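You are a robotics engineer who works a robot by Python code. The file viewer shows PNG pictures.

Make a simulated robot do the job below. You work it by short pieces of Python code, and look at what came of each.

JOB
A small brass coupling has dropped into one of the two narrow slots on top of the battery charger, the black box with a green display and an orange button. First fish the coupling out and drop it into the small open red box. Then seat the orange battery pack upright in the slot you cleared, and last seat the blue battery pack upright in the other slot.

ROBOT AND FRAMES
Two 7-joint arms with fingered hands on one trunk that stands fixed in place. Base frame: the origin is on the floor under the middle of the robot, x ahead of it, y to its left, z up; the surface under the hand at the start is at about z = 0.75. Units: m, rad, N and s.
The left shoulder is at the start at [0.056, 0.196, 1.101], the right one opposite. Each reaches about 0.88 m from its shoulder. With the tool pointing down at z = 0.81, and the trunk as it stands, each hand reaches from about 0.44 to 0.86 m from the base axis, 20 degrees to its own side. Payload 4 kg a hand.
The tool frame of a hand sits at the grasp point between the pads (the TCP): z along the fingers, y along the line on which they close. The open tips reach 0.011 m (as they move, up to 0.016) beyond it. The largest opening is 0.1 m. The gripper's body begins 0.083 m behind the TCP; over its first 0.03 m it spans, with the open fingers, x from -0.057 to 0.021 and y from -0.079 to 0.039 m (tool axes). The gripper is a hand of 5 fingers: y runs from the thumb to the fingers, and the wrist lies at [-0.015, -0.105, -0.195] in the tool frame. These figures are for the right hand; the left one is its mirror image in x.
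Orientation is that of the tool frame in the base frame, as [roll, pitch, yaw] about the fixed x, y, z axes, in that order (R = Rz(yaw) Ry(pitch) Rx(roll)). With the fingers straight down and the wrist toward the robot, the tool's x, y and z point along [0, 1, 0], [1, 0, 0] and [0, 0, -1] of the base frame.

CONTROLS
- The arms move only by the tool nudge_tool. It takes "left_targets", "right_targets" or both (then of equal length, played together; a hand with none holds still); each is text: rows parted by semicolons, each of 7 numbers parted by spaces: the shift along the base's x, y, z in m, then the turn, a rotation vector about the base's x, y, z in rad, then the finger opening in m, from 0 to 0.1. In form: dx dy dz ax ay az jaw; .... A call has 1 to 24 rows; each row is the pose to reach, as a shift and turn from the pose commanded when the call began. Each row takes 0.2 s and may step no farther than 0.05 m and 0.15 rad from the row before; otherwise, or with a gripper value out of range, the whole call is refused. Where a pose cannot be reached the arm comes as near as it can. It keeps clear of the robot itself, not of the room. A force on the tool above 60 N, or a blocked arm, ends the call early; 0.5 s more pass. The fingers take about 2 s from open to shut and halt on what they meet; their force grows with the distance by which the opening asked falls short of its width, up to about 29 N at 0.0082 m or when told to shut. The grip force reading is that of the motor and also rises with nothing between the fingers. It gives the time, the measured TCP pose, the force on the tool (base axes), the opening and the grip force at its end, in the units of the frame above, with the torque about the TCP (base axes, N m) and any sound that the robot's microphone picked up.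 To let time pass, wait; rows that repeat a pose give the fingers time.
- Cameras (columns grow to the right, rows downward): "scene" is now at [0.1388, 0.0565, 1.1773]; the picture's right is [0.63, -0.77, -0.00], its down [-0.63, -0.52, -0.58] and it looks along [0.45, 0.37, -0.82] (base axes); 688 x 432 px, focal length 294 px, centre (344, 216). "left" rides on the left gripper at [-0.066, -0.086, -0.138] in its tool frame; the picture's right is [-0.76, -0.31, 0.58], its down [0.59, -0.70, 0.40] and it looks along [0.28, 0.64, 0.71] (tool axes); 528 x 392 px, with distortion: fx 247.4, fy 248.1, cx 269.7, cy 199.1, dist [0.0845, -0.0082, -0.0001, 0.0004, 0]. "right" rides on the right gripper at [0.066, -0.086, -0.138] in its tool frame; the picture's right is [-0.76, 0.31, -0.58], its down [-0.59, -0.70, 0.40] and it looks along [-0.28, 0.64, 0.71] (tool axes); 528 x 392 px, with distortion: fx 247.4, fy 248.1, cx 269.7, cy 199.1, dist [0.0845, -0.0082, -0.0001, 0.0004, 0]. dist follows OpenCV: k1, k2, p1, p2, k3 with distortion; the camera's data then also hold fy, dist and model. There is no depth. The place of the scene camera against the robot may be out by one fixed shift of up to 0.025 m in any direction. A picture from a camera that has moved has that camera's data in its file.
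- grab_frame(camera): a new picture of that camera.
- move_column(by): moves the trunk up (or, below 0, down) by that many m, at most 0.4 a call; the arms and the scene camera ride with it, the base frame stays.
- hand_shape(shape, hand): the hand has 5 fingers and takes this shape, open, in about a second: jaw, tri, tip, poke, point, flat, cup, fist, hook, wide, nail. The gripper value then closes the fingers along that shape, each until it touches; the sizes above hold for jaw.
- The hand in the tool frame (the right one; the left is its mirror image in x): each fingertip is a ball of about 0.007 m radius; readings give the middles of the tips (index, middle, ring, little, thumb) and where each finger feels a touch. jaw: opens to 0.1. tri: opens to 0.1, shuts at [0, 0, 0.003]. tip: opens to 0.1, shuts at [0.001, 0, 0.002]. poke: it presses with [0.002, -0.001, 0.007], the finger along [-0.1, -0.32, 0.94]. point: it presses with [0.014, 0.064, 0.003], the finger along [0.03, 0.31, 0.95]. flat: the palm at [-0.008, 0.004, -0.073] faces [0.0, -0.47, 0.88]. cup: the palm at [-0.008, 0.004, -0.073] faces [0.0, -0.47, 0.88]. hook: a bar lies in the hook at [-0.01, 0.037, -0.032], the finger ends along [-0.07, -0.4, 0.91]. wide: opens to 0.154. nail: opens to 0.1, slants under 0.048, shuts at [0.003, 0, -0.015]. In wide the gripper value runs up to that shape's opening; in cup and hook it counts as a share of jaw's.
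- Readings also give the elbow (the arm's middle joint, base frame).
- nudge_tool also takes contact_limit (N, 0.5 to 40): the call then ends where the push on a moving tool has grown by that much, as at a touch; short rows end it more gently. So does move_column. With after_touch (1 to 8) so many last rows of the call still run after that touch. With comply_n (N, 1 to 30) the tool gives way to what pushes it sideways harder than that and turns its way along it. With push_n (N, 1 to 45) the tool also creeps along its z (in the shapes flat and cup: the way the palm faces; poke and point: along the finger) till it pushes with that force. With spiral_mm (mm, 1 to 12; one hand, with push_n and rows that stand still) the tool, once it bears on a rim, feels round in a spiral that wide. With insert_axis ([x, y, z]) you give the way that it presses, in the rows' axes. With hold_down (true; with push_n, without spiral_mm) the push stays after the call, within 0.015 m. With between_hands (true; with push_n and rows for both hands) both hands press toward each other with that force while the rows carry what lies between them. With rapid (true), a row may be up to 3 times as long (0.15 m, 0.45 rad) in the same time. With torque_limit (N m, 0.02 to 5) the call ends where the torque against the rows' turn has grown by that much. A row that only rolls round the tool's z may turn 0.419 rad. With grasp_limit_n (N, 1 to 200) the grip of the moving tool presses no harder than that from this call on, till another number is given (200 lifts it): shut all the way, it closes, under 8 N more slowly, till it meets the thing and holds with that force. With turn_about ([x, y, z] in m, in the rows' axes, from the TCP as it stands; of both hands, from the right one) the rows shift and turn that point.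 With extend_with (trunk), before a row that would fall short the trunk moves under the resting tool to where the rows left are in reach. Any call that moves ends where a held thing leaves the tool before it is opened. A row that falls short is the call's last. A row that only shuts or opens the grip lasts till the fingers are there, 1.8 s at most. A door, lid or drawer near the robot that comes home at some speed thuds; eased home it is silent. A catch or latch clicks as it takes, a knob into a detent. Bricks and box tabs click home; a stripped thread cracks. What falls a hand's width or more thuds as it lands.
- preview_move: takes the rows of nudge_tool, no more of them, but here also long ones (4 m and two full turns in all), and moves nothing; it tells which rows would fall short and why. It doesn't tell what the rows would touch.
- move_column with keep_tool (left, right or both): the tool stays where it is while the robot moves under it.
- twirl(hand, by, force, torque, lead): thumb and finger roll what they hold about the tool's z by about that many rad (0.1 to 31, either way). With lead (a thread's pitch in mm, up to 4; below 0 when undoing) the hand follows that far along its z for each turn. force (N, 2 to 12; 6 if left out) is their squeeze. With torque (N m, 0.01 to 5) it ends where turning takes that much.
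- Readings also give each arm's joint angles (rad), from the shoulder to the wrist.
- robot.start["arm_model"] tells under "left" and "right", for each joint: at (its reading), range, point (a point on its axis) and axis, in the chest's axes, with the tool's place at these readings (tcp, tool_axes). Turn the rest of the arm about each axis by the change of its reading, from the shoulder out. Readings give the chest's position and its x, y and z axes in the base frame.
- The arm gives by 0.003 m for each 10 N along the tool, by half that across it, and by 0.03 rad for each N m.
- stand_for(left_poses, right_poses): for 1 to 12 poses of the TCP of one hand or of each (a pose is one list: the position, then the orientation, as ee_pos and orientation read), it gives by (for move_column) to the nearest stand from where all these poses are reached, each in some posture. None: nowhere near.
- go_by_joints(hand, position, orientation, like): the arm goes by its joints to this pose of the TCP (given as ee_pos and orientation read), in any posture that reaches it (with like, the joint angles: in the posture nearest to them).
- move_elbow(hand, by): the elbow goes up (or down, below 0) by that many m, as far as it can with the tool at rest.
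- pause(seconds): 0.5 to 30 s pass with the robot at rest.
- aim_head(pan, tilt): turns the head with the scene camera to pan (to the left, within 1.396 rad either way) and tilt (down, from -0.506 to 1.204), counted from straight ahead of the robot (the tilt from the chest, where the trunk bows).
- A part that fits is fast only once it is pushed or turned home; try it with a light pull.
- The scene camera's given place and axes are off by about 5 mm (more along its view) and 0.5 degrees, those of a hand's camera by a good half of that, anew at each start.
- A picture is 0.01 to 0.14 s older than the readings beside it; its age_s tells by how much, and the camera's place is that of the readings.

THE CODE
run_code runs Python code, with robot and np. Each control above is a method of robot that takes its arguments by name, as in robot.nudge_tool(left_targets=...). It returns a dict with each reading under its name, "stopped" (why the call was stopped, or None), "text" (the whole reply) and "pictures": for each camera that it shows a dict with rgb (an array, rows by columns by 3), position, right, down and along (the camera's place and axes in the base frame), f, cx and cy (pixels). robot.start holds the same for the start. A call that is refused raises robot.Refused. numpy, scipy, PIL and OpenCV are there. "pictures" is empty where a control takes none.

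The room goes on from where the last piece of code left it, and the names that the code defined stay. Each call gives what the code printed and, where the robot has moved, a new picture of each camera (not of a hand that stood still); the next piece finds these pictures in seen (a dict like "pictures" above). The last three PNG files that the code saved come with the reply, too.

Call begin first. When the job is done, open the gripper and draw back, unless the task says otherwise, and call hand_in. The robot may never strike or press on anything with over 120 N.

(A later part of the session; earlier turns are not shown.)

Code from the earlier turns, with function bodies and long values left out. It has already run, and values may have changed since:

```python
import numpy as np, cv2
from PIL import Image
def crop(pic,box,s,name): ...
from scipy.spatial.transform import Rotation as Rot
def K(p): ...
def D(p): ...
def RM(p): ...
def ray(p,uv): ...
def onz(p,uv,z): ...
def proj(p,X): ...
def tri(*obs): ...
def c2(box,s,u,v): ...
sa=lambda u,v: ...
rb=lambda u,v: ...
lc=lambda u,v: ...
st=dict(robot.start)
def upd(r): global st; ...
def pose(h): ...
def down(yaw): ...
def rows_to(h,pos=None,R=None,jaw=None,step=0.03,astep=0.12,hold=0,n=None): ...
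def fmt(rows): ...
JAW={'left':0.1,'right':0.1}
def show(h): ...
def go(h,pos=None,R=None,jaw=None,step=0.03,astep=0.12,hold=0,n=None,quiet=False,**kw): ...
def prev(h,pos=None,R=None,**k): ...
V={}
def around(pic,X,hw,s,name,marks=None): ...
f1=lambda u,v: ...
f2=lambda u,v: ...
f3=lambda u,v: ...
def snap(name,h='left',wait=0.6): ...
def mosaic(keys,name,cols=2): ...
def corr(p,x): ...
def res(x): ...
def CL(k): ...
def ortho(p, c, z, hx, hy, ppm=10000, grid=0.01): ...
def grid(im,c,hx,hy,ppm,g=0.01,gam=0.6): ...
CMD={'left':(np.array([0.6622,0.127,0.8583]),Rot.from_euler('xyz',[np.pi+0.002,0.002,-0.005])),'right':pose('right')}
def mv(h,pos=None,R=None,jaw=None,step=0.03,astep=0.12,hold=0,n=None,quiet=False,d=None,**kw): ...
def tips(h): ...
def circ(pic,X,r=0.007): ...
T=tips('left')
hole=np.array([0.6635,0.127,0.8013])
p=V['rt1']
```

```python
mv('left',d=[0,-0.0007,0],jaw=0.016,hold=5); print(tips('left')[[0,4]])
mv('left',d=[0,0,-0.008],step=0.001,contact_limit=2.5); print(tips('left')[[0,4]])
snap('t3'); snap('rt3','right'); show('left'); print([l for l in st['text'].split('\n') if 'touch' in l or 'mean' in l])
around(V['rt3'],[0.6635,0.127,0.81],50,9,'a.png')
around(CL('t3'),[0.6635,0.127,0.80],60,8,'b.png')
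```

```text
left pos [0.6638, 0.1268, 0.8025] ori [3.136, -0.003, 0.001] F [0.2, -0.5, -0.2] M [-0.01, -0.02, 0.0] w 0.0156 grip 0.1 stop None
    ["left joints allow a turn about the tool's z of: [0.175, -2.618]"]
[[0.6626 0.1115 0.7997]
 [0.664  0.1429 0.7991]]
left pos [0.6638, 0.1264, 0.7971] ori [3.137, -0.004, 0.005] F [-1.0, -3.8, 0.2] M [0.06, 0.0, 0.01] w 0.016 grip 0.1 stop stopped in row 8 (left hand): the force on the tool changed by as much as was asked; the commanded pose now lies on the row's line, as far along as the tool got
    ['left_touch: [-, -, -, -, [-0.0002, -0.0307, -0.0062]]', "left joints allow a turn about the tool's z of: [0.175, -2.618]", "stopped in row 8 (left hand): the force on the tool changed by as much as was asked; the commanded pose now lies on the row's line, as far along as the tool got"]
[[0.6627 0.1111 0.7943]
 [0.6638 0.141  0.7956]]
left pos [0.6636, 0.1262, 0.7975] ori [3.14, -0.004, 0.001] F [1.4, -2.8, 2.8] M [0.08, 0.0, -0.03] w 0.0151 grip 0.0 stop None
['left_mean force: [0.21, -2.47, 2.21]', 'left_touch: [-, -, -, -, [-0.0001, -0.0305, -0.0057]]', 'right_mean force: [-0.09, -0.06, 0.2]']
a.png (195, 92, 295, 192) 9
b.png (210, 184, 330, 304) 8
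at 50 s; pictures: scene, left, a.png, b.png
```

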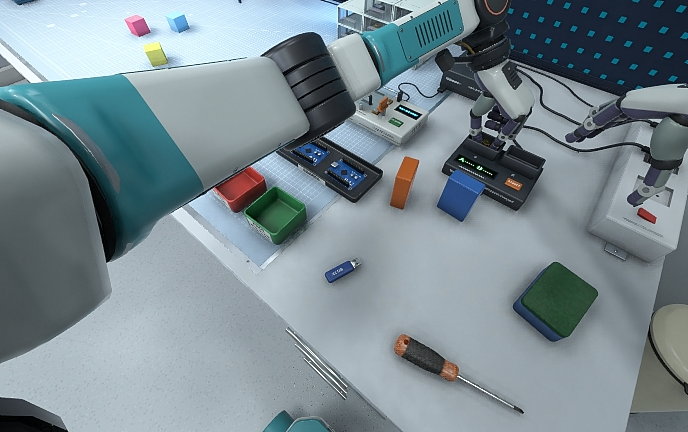

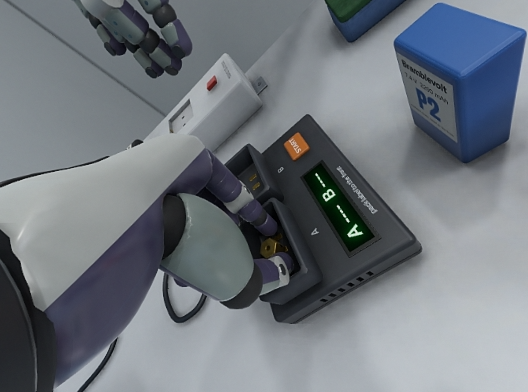

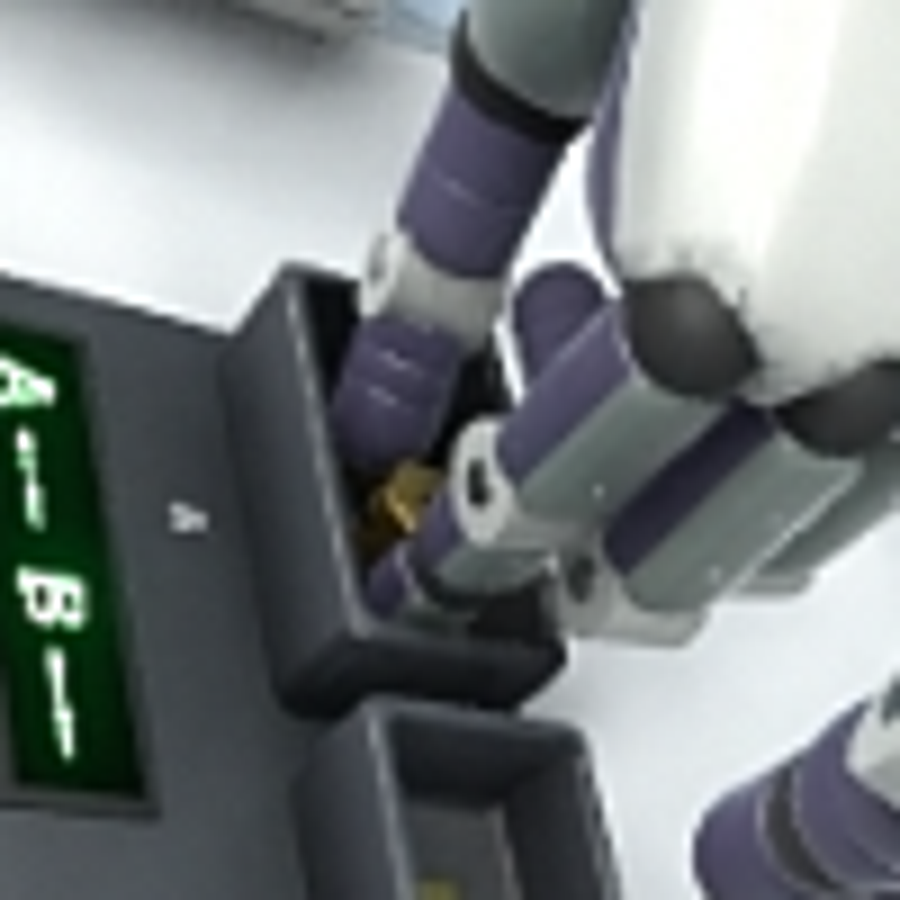

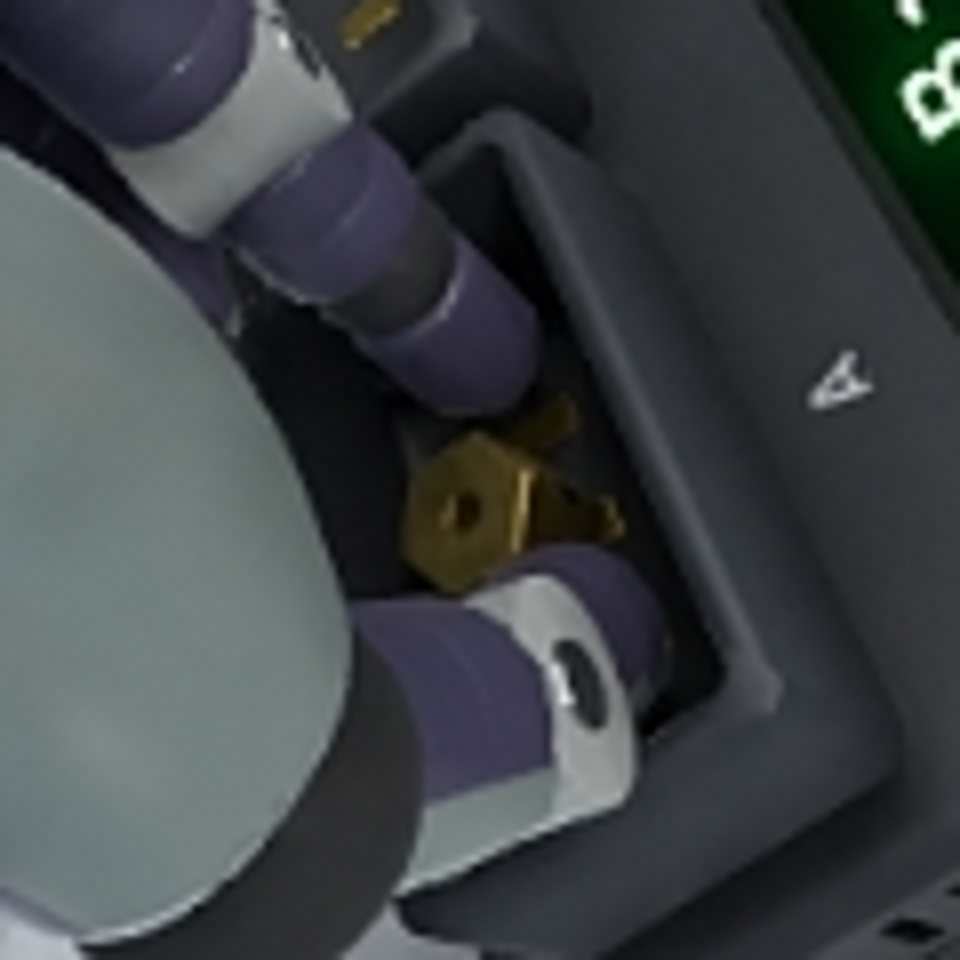

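```python
for k,uv in dict(t0=c2((217,183),7,647,553),t1=c2((226,187),8,527,515),t2=c2((215,183),8,488,502),t3=c2((210,184),8,460,511)).items():
    print(k,onz(CL(k),uv,0.8013),'letterA',end=' ')
    a=dict(t0=c2((217,183),7,878,472),t1=c2((226,187),8,830,412),t2=c2((215,183),8,820,393),t3=c2((210,184),8,840,383))[k]
    print(onz(CL(k),a,0.7847))
T=tips('left'); p=CL('t3')
around(p,[0.6635,0.127,0.80],35,14,'b.png',[circ(p,T[0]),circ(p,T[4]),[hole]])
im=np.array(Image.open('b.png')); Image.fromarray((255*(im/255.)**0.55).astype('u1')).save('b.png')
```

```text
t0 [0.6647 0.1265 0.8013] letterA [0.6375 0.1266 0.7847]
t1 [0.6644 0.1268 0.8013] letterA [0.6371 0.1268 0.7847]
t2 [0.6637 0.1289 0.8013] letterA [0.6364 0.1293 0.7847]
t3 [0.6664 0.128  0.8013] letterA [0.6348 0.1294 0.7847]
b.png (235, 209, 305, 279) 14
at 50 s; pictures: b.png
```

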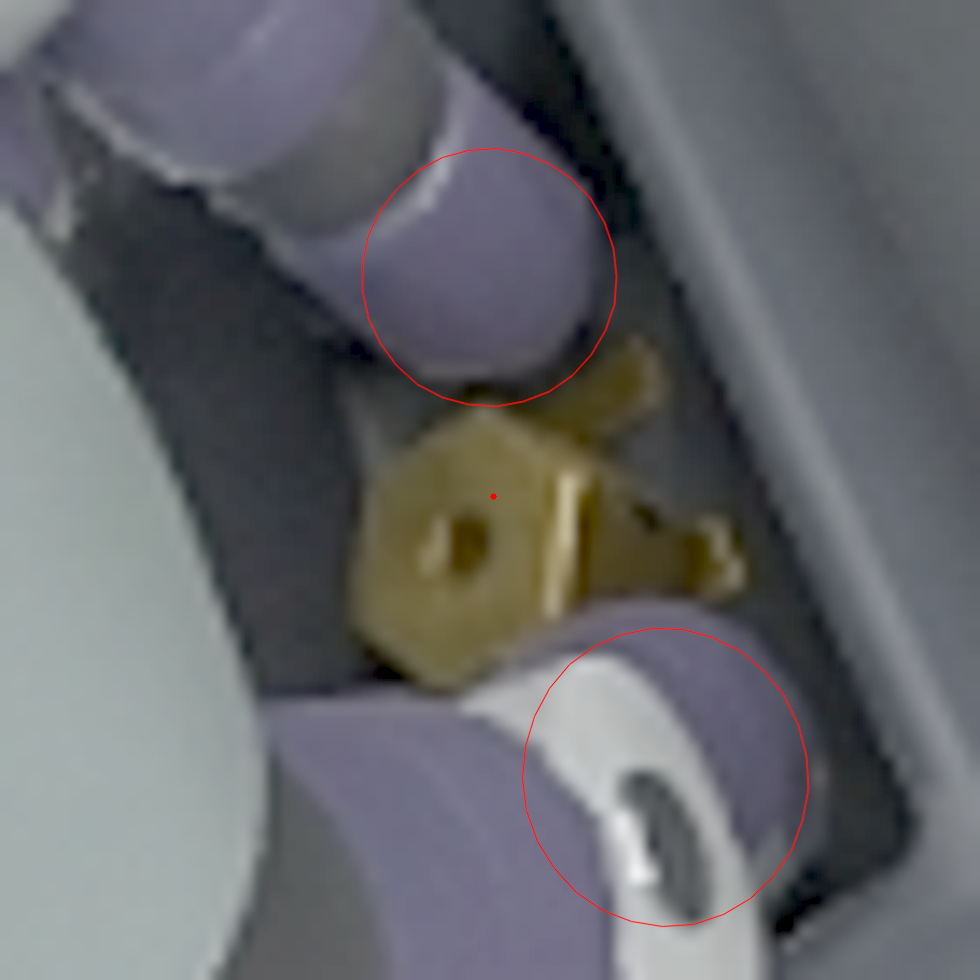

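```python
def shift(a,b,box):
    g=lambda p:cv2.cvtColor(p['rgb'][box[1]:box[3],box[0]:box[2]],cv2.COLOR_RGB2GRAY).astype('f4')
    W=np.eye(2,3,dtype='f4'); cv2.findTransformECC(g(a),g(b),W,cv2.MOTION_TRANSLATION,(3,100,1e-6),None,3); return W[:,2]
for k in ['rt1','rt2','rt3']:
    print(k,'charger',shift(V['rt0'],V[k],(165,120,222,245)),'blue',shift(V['rt0'],V[k],(80,100,140,190)),'strip',shift(V['rt0'],V[k],(300,315,400,390)),'flash',shift(V['rt0'],V[k],(165,20,235,90)))
ims=[]
for k in ['rt1','rt2','rt3']:
    im=np.array(Image.fromarray(V[k]['rgb']).crop((215,115,265,180)).resize((500,650),Image.BICUBIC)); ims.append((255*(im/255.)**0.6).astype('u1'))
Image.fromarray(np.hstack(ims)).save('a.png')
```

```text
rt1 charger [0.3375 0.0968] blue [0.259  0.1055] strip [0.6346 0.324 ] flash [ 0.2395 -0.0812]
rt2 charger [ 0.4899 -0.6007] blue [0.4277 0.0185] strip [0.6453 0.2141] flash [ 0.2684 -0.0023]
rt3 charger [ 0.0467 -0.443 ] blue [-0.4051  1.1845] strip [0.6246 1.2339] flash [-0.0012  0.5145]
at 50 s; pictures: a.png
```

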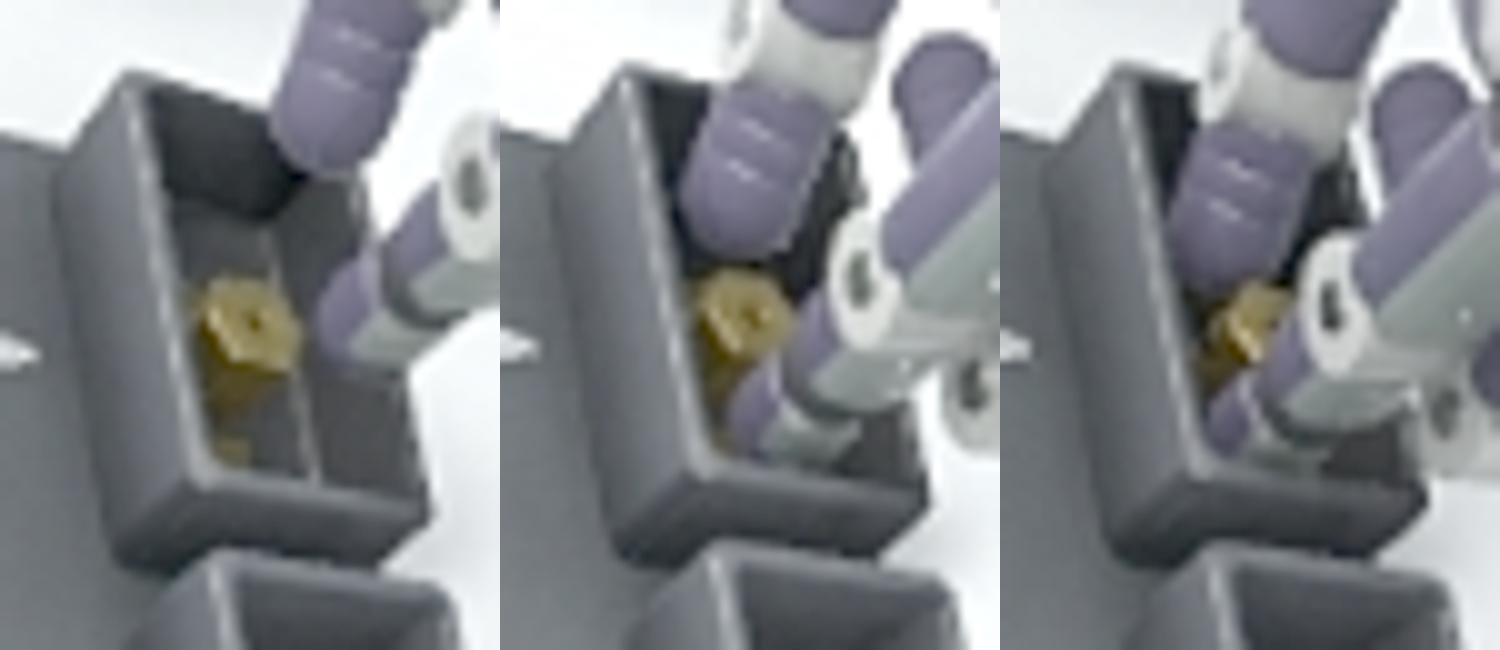

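```python
mv('left',d=[0.001,0,0],jaw=0.016,n=1,quiet=True)
mv('left',jaw=0.0,hold=3,grasp_limit_n=6); print(tips('left')[[0,4]])
snap('t4'); snap('rt4','right'); show('left'); print([l for l in st['text'].split('\n') if 'touch' in l or 'mean' in l])
def gam(name,g=0.6):
    im=np.array(Image.open(name)); Image.fromarray((255*(im/255.)**g).astype('u1')).save(name)
around(V['rt4'],[0.6635,0.127,0.81],40,11,'a.png'); gam('a.png')
around(CL('t4'),[0.6635,0.127,0.80],40,11,'b.png'); gam('b.png')
```

```text
left pos [0.6646, 0.1261, 0.7965] ori [3.137, -0.004, 0.002] F [-0.6, -0.7, 0.4] M [-0.01, 0.01, 0.04] w 0.0056 grip 2.3 stop None
    ['left_touch: [[0.0019, 0.008, 0.0026], -, -, -, [0.0018, 0.0015, 0.0016]]', "left joints allow a turn about the tool's z of: [0.175, -2.618]"]
[[0.6636 0.1142 0.7936]
 [0.6636 0.1309 0.7946]]
left pos [0.6645, 0.1261, 0.7966] ori [3.137, -0.004, 0.002] F [-1.7, 0.1, 0.3] M [-0.01, 0.05, -0.02] w 0.0125 grip 2.7 stop None
['left_mean force: [-1.4, 0.33, 0.05]', 'left_touch: [[0.003, 0.0076, 0.003], -, -, -, [0.0031, 0.0013, 0.0023]]', 'right_mean force: [-0.2, 0.04, 0.25]']
a.png (205, 102, 285, 182) 11
b.png (231, 202, 311, 282) 11
at 54 s; pictures: scene, a.png, b.png
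```

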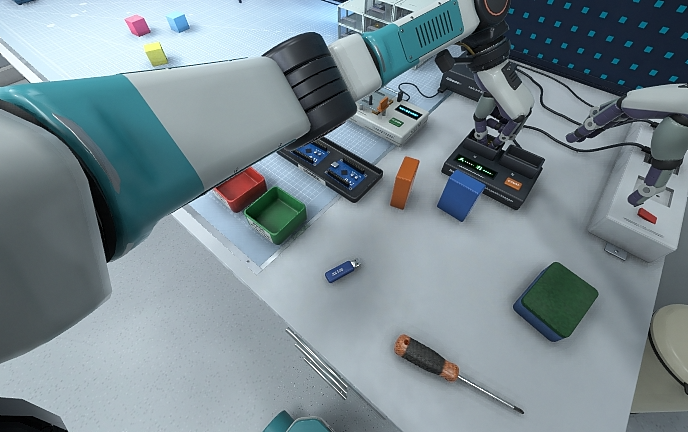

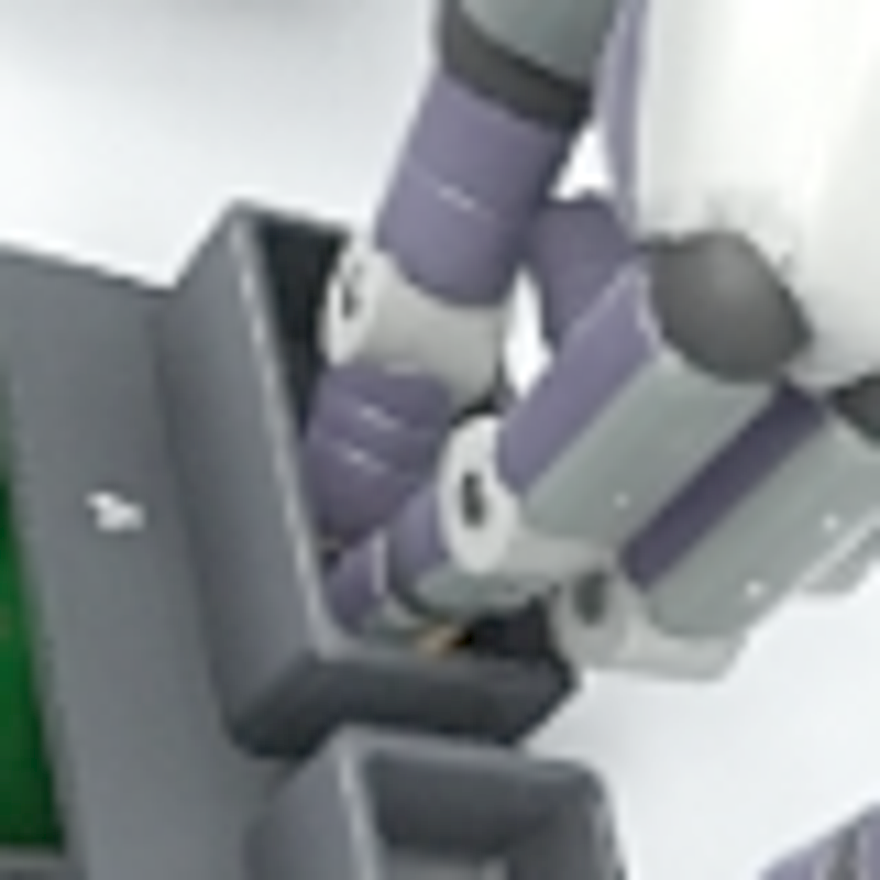

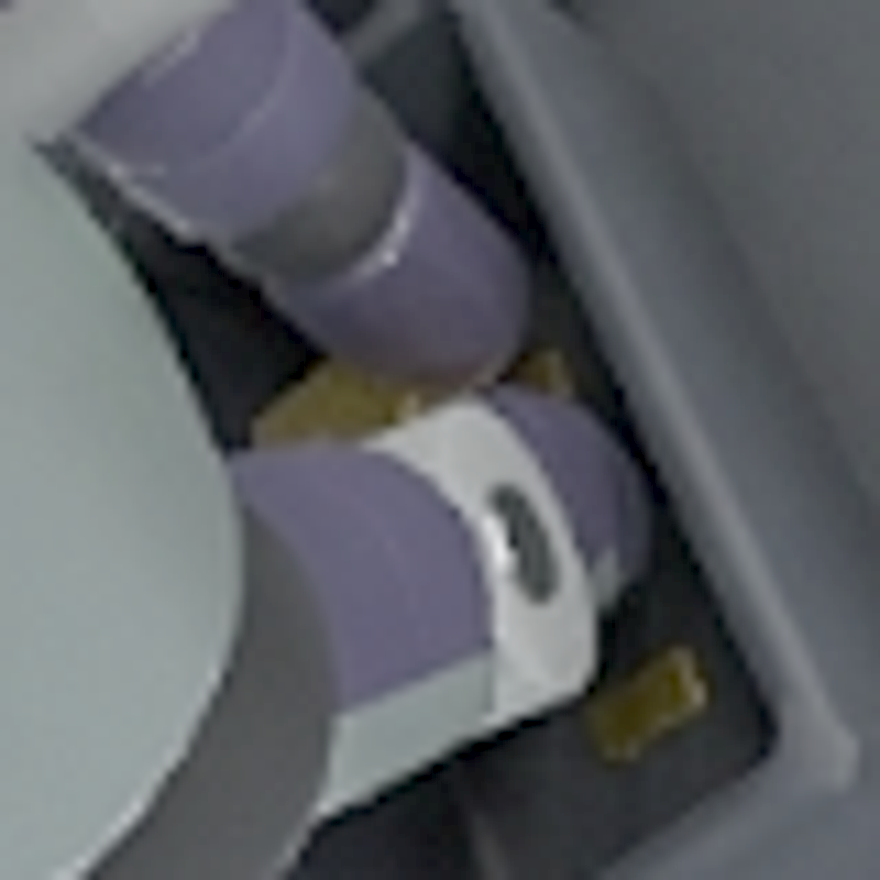

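```python
mv('left',jaw=0.014,hold=4)
mv('left',d=[-0.001,0,0.03],step=0.005,contact_limit=4)
mv('left',[0.70,0.085,0.86],down(0))
snap('t5'); snap('rt5','right')
around(V['rt5'],[0.6635,0.127,0.80],40,11,'a.png'); gam('a.png')
around(CL('t5'),[0.6635,0.127,0.79],50,10,'b.png'); gam('b.png')
```

```text
left pos [0.6647, 0.1258, 0.7969] ori [3.137, -0.004, 0.003] F [-0.3, -0.6, -0.3] M [0.02, 0.01, -0.01] w 0.0133 grip 0.2 stop None
    ["left joints allow a turn about the tool's z of: [0.175, -2.618]"]
left pos [0.6642, 0.1275, 0.8272] ori [3.137, -0.004, 0.003] F [-0.2, -0.6, 0.8] M [-0.01, 0.01, -0.01] w 0.0148 grip 0.1 stop None
    ["left joints allow a turn about the tool's z of: [0.349, -3.491]"]
left pos [0.6999, 0.088, 0.8605] ori [-3.141, 0.003, -0.008] F [0.9, 0.3, 0.5] M [0.0, -0.01, 0.01] w 0.0146 grip 0.1 stop None
    ["left joints allow a turn about the tool's z of: [0.0, -2.967]"]
a.png (201, 106, 281, 186) 11
b.png (328, 236, 428, 336) 10
at 60 s; pictures: scene, left, a.png, b.png
```

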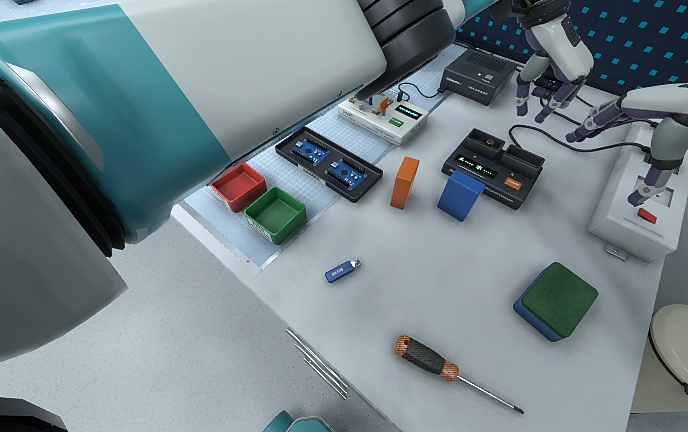

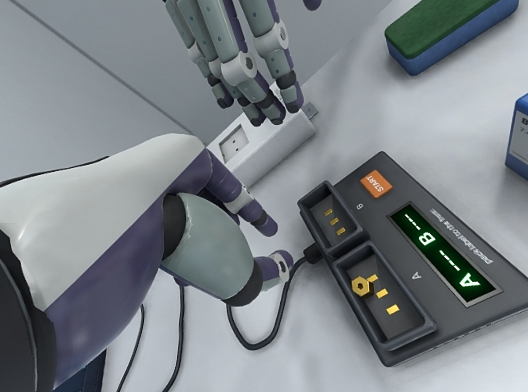

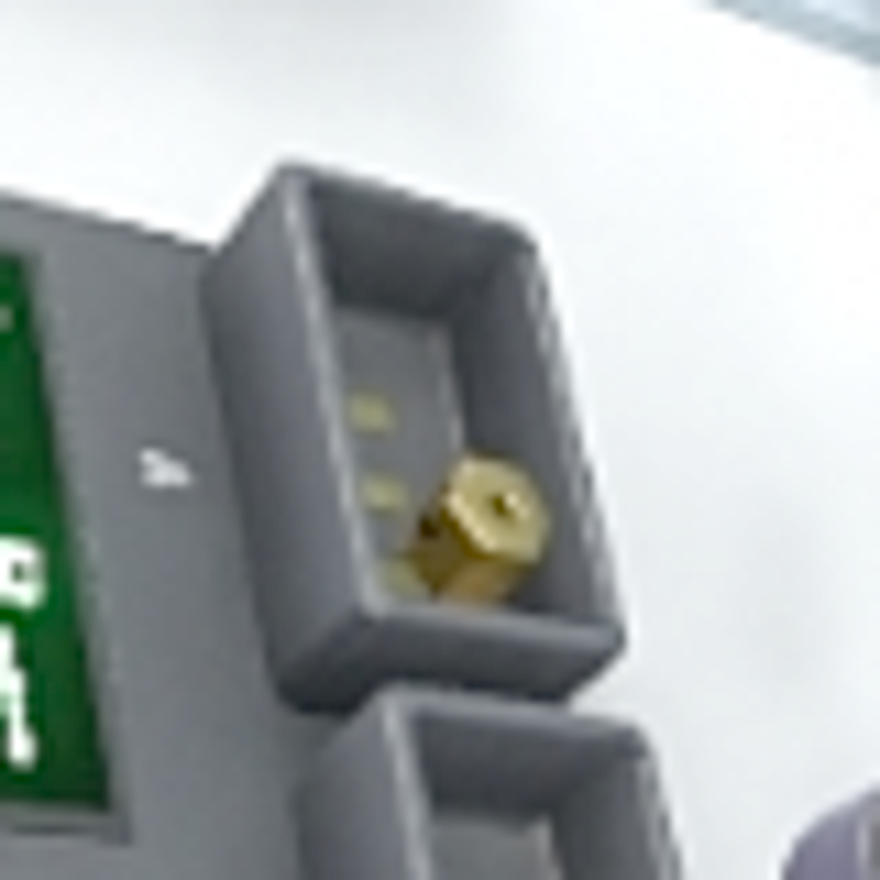

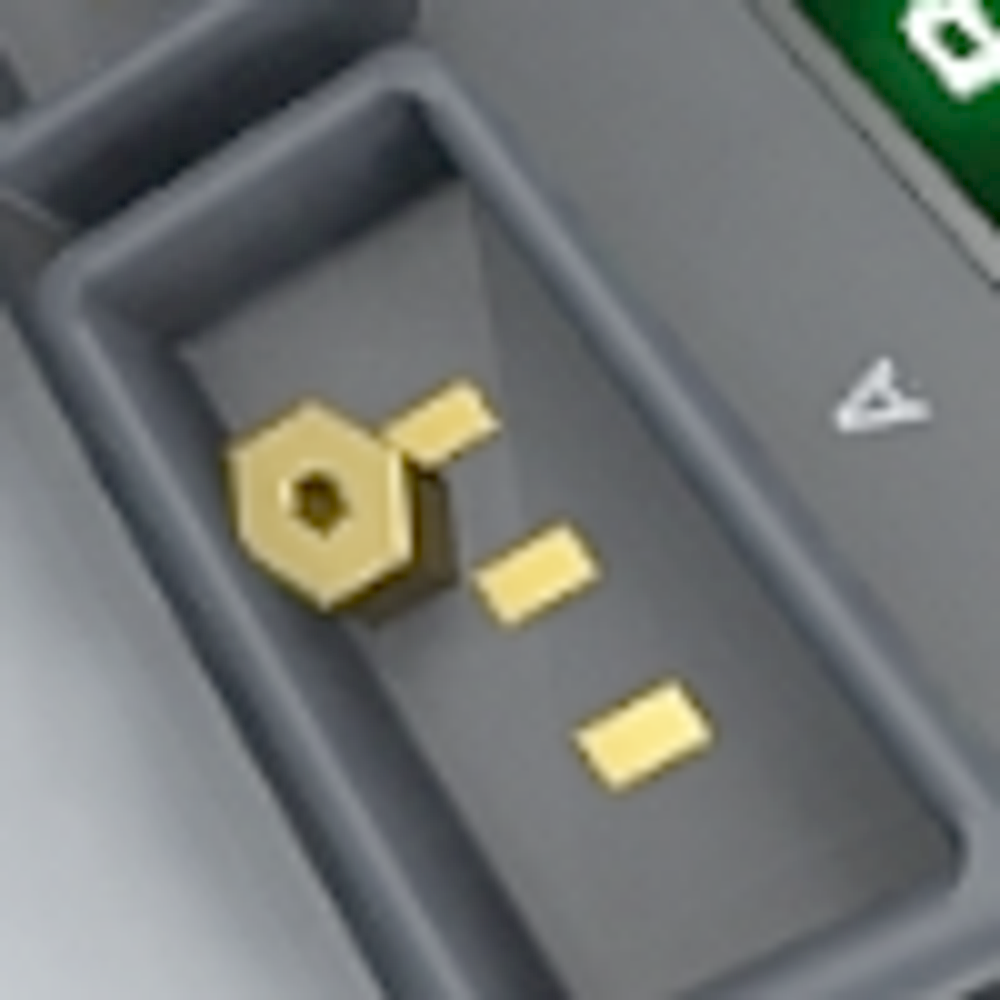

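```python
f5=lambda u,v:(CL('t5'),c2((328,236),10,u,v))
H=onz(*f5(319,502),0.8013); print('hole',H)
for uv in [(311,400),(402,450),(413,557),(325,610),(238,560),(226,454)]: print(onz(*f5(*uv),0.8013)-H)
for uv in [(441,424),(537,575),(644,735)]: print('contact',onz(*f5(*uv),0.789))
print('A',onz(*f5(882,398),0.7847))
print('floor corners',onz(*f5(182,345),0.7885),onz(*f5(468,178),0.7885))
c=(0.6635,0.091)
Image.fromarray(grid(ortho(CL('t5'),c,0.8013,0.027,0.075,8000),c,0.027,0.075,8000)).save('o.png')
```

```text
hole [0.6735 0.1234 0.8013]
[-0.0035 -0.0064  0.    ]
[-0.0073 -0.0003  0.    ]
[-0.0038  0.0062  0.    ]
[0.0037 0.0064 0.    ]
[0.0076 0.0007 0.    ]
[ 0.0043 -0.0061  0.    ]
contact [0.6646 0.1195 0.789 ]
contact [0.6647 0.1316 0.789 ]
contact [0.6646 0.1434 0.789 ]
A [0.6376 0.1309 0.7847]
floor corners [0.6793 0.1042 0.7885] [0.6521 0.1045 0.7885]
at 60 s; pictures: o.png
```

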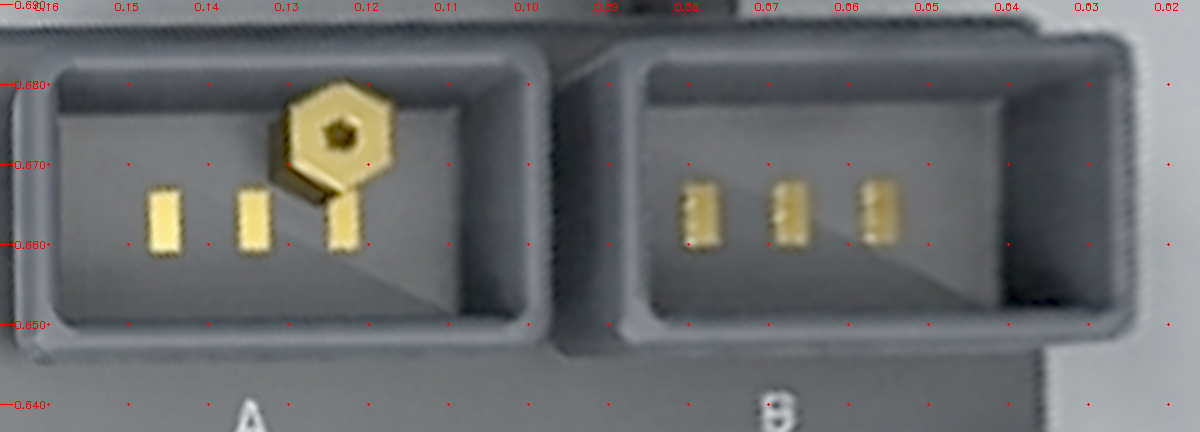

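```python
mv('left',[0.668,0.15,0.835],down(0),jaw=0.065,hold=8)
snap('t6'); snap('rt6','right'); print(tips('left'))
around(V['rt6'],[0.668,0.14,0.84],70,7,'a.png')
around(CL('t6'),[0.668,0.13,0.835],70,7,'b.png')
g=lambda u,v:(CL('t0'),c2((217,183),7,u,v)); h=lambda u,v:(V['rt0'],c2((192,51),7,u,v))
print(tri(g(362,303),h(512,572)),tri(g(288,235),h(553,530)),tri(g(140,110),h(645,455)))
print(tri(g(475,578),h(480,392)),tri(g(440,630),h(538,258)))
```

```text
left pos [0.6667, 0.151, 0.8348] ori [-3.142, 0.004, -0.005] F [-0.3, -0.6, -0.9] M [-0.04, -0.02, 0.04] w 0.0593 grip 0.0 stop None
    ["left joints allow a turn about the tool's z of: [0.175, -3.491]"]
[[0.6667 0.1111 0.8315]
 [0.675  0.1613 0.8666]
 [0.6919 0.1677 0.876 ]
 [0.6999 0.1664 0.8831]
 [0.6676 0.1905 0.8318]]
a.png (189, 50, 329, 190) 7
b.png (194, 152, 334, 292) 7
(array([0.6621, 0.109 , 0.8536]), [0.0021, 0.0021]) (array([0.6603, 0.1066, 0.8674]), [0.0025, 0.0025]) (array([0.6589, 0.1022, 0.8907]), [0.0026, 0.0026])
(array([0.662 , 0.1441, 0.8549]), [0.0012, 0.0012]) (array([0.6605, 0.1548, 0.8738]), [0.001, 0.001])
at 63 s; pictures: scene, left, a.png, b.png
```

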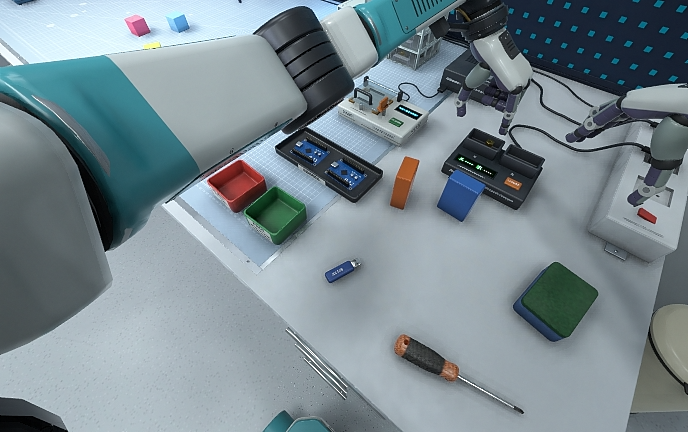

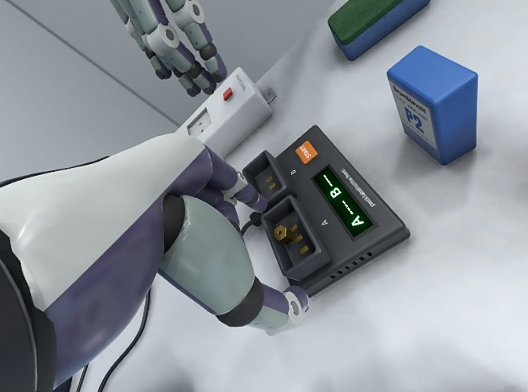

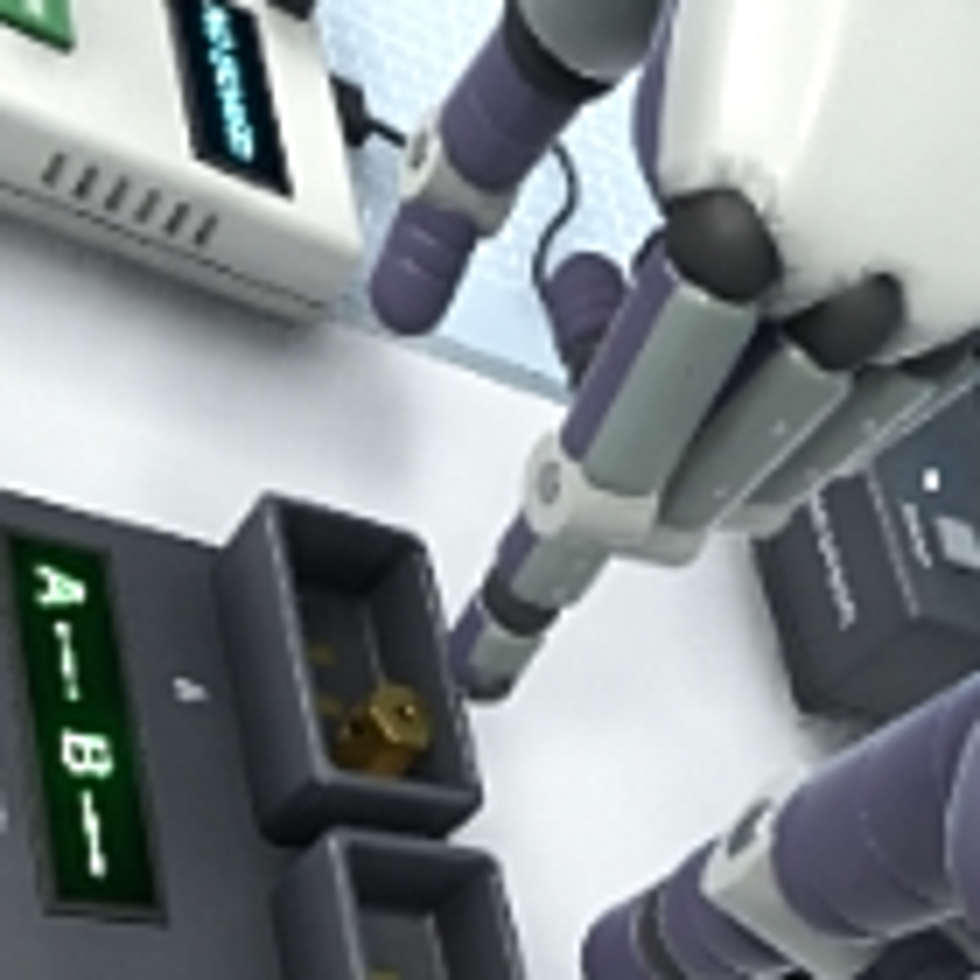

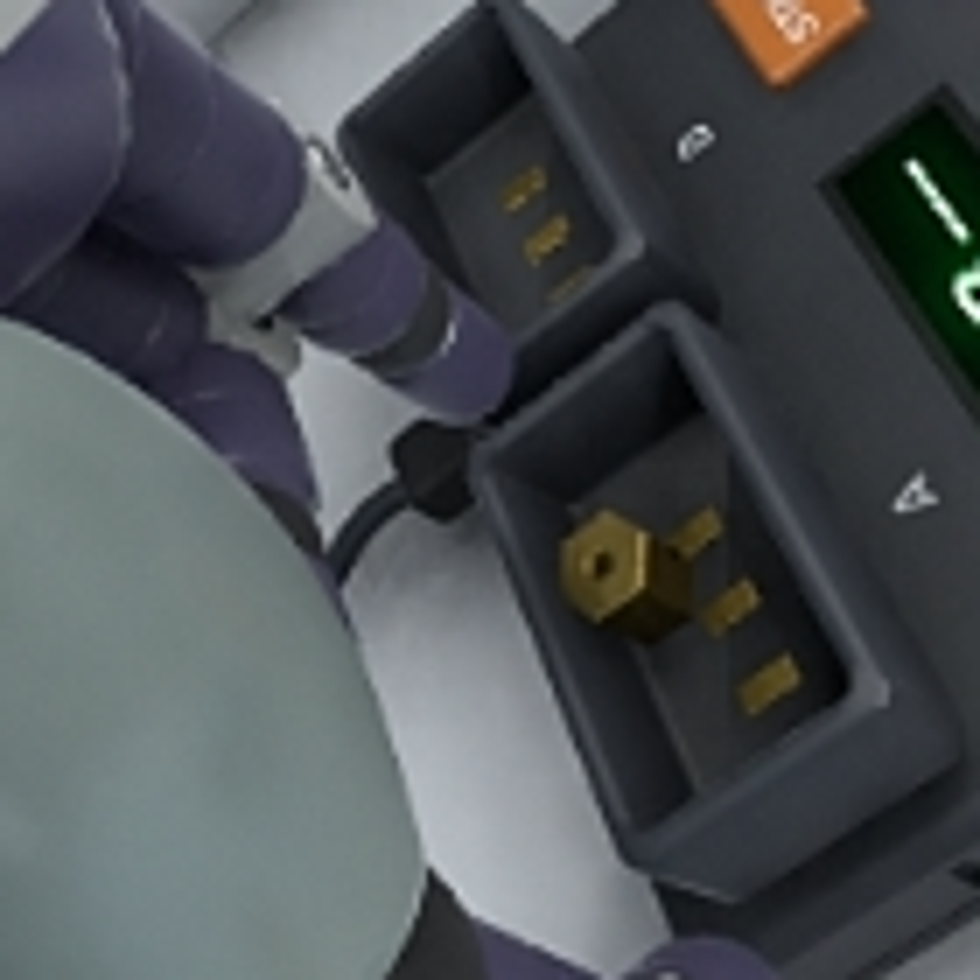

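```python
g=lambda u,v:(CL('t6'),c2((194,152),7,u,v))
print('hole',onz(*g(602,566),0.8013),tri(g(602,566),f5(319,502)),'contacts',[onz(*g(*uv),0.789) for uv in [(697,533),(731,608),(769,684)]])
mv('left',[0.6635,0.1270,0.825],down(0),jaw=0.016,hold=10)
upd(robot.pause(seconds=1)); print(tips('left')[[0,4]])
mv('left',[0.6635,0.1270,0.808],step=0.002,contact_limit=2)
def look(k,c=(0.668,0.127,0.80)):
    snap(k); snap('r'+k,'right'); show('left'); print([l for l in st['text'].split('\n') if 'touch' in l or 'left_mean' in l]); print(tips('left')[[0,4]])
    b=around(CL(k),c,45,11,'b.png'); gam('b.png')
    around(V['r'+k],c,40,9,'a.png'); gam('a.png')
    return lambda u,v:(CL(k),c2(b,11,u,v))
g=look('t7')
```

```text
hole [0.6737 0.123  0.8013] (array([0.6733, 0.1237, 0.8023]), [0.0, 0.0]) contacts [array([0.6644, 0.1193, 0.789 ]), array([0.6647, 0.1314, 0.789 ]), array([0.6645, 0.1431, 0.789 ])]
left pos [0.6633, 0.1265, 0.826] ori [-3.142, 0.004, -0.005] F [0.0, -0.3, 0.2] M [0.03, 0.04, 0.04] w 0.0112 grip 0.1 stop None
    ["left joints allow a turn about the tool's z of: [0.349, -3.491]"]
[[0.6613 0.1117 0.822 ]
 [0.6627 0.1424 0.8225]]
left pos [0.6624, 0.1261, 0.8073] ori [-3.142, 0.004, -0.005] F [-0.5, 0.6, -0.6] M [0.0, -0.05, 0.03] w 0.0144 grip 0.0 stop None
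    ["left joints allow a turn about the tool's z of: [0.175, -2.618]"]
left pos [0.663, 0.1266, 0.8081] ori [-3.141, 0.005, -0.007] F [-0.5, -0.3, -0.4] M [0.02, -0.02, 0.0] w 0.0144 grip 0.0 stop None
['left_mean force: [-0.11, 0.2, 0.09]']
[[0.6614 0.1122 0.8045]
 [0.6628 0.1429 0.805 ]]
b.png (229, 207, 319, 297) 11
a.png (205, 106, 285, 186) 9
at 70 s; pictures: scene, left, b.png, a.png
```

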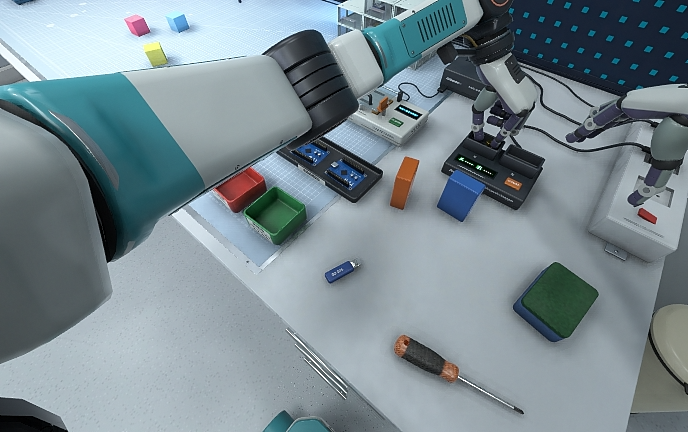

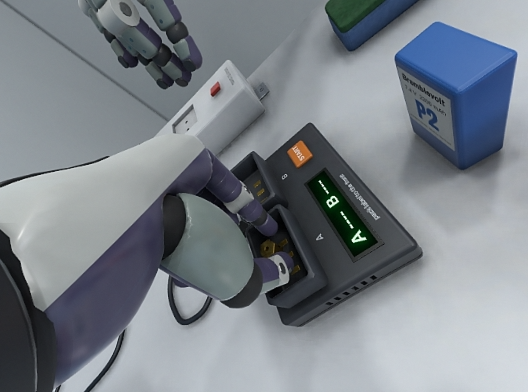

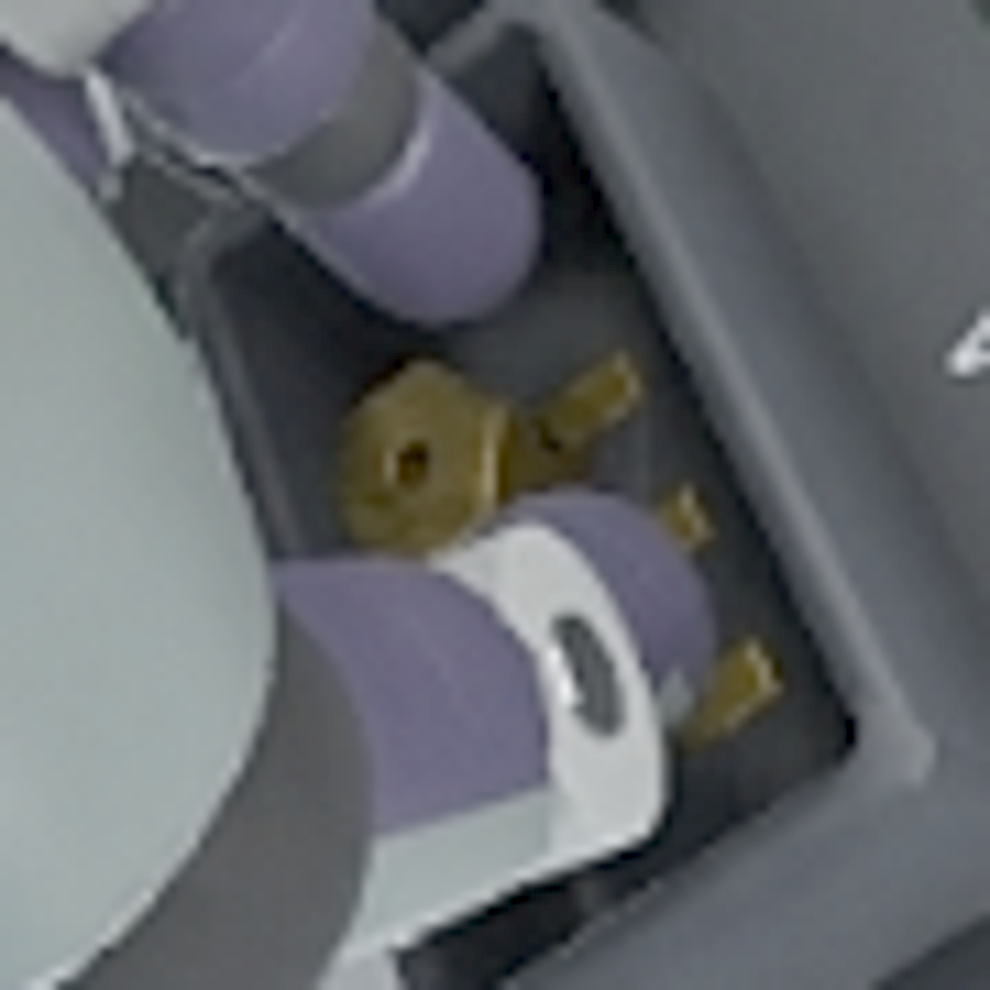

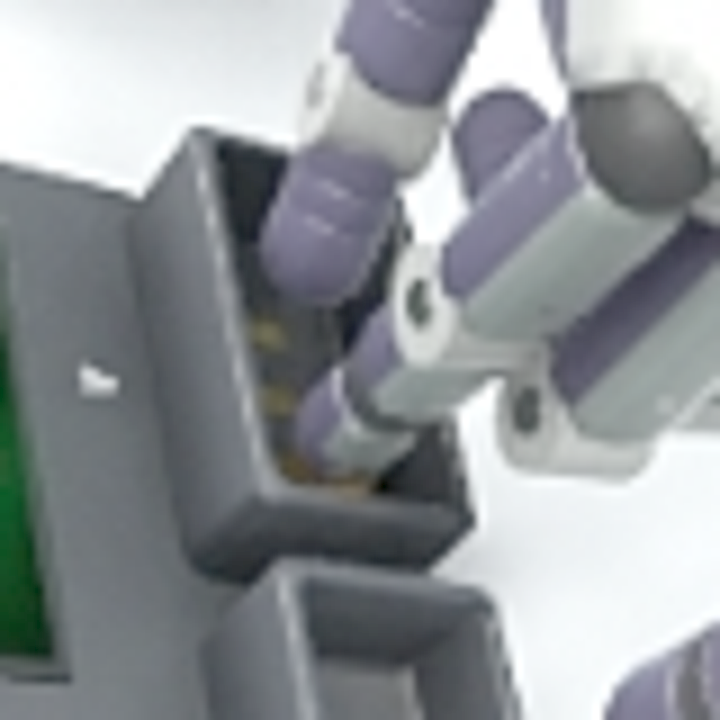

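```python
def rel(g,hole_uv,idx=(455,238),th=(600,607),b=(229,207)):
    p=g(0,0)[0]; z=p['position'][2]
    zt=p['tp'][2]-0.0028
    print('hole',onz(*g(*hole_uv),0.8015),'index',onz(p,c2(b,11,*idx),zt),'thumb',onz(p,c2(b,11,*th),zt))
rel(g,(412,462))
mv('left',[0.6635,0.1265,0.7995],step=0.001,contact_limit=1.5)
g=look('t8')
```

```text
hole [0.6728 0.121  0.8015] index [0.6621 0.11   0.8044] thumb [0.6623 0.1394 0.8044]
left pos [0.6628, 0.1253, 0.8] ori [3.141, 0.002, -0.005] F [-0.6, -0.1, -0.4] M [-0.01, 0.0, 0.01] w 0.0144 grip 0.1 stop None
    ["left joints allow a turn about the tool's z of: [0.175, -2.618]"]
left pos [0.6627, 0.1266, 0.7988] ori [3.141, 0.002, -0.005] F [0.0, -2.0, -0.2] M [-0.02, -0.05, 0.03] w 0.0144 grip 0.0 stop None
['left_mean force: [0.09, -0.25, 0.05]']
[[0.6611 0.1122 0.7952]
 [0.6625 0.1429 0.7957]]
b.png (222, 201, 312, 291) 11
a.png (204, 107, 284, 187) 9
at 74 s; pictures: scene, left, b.png, a.png
```

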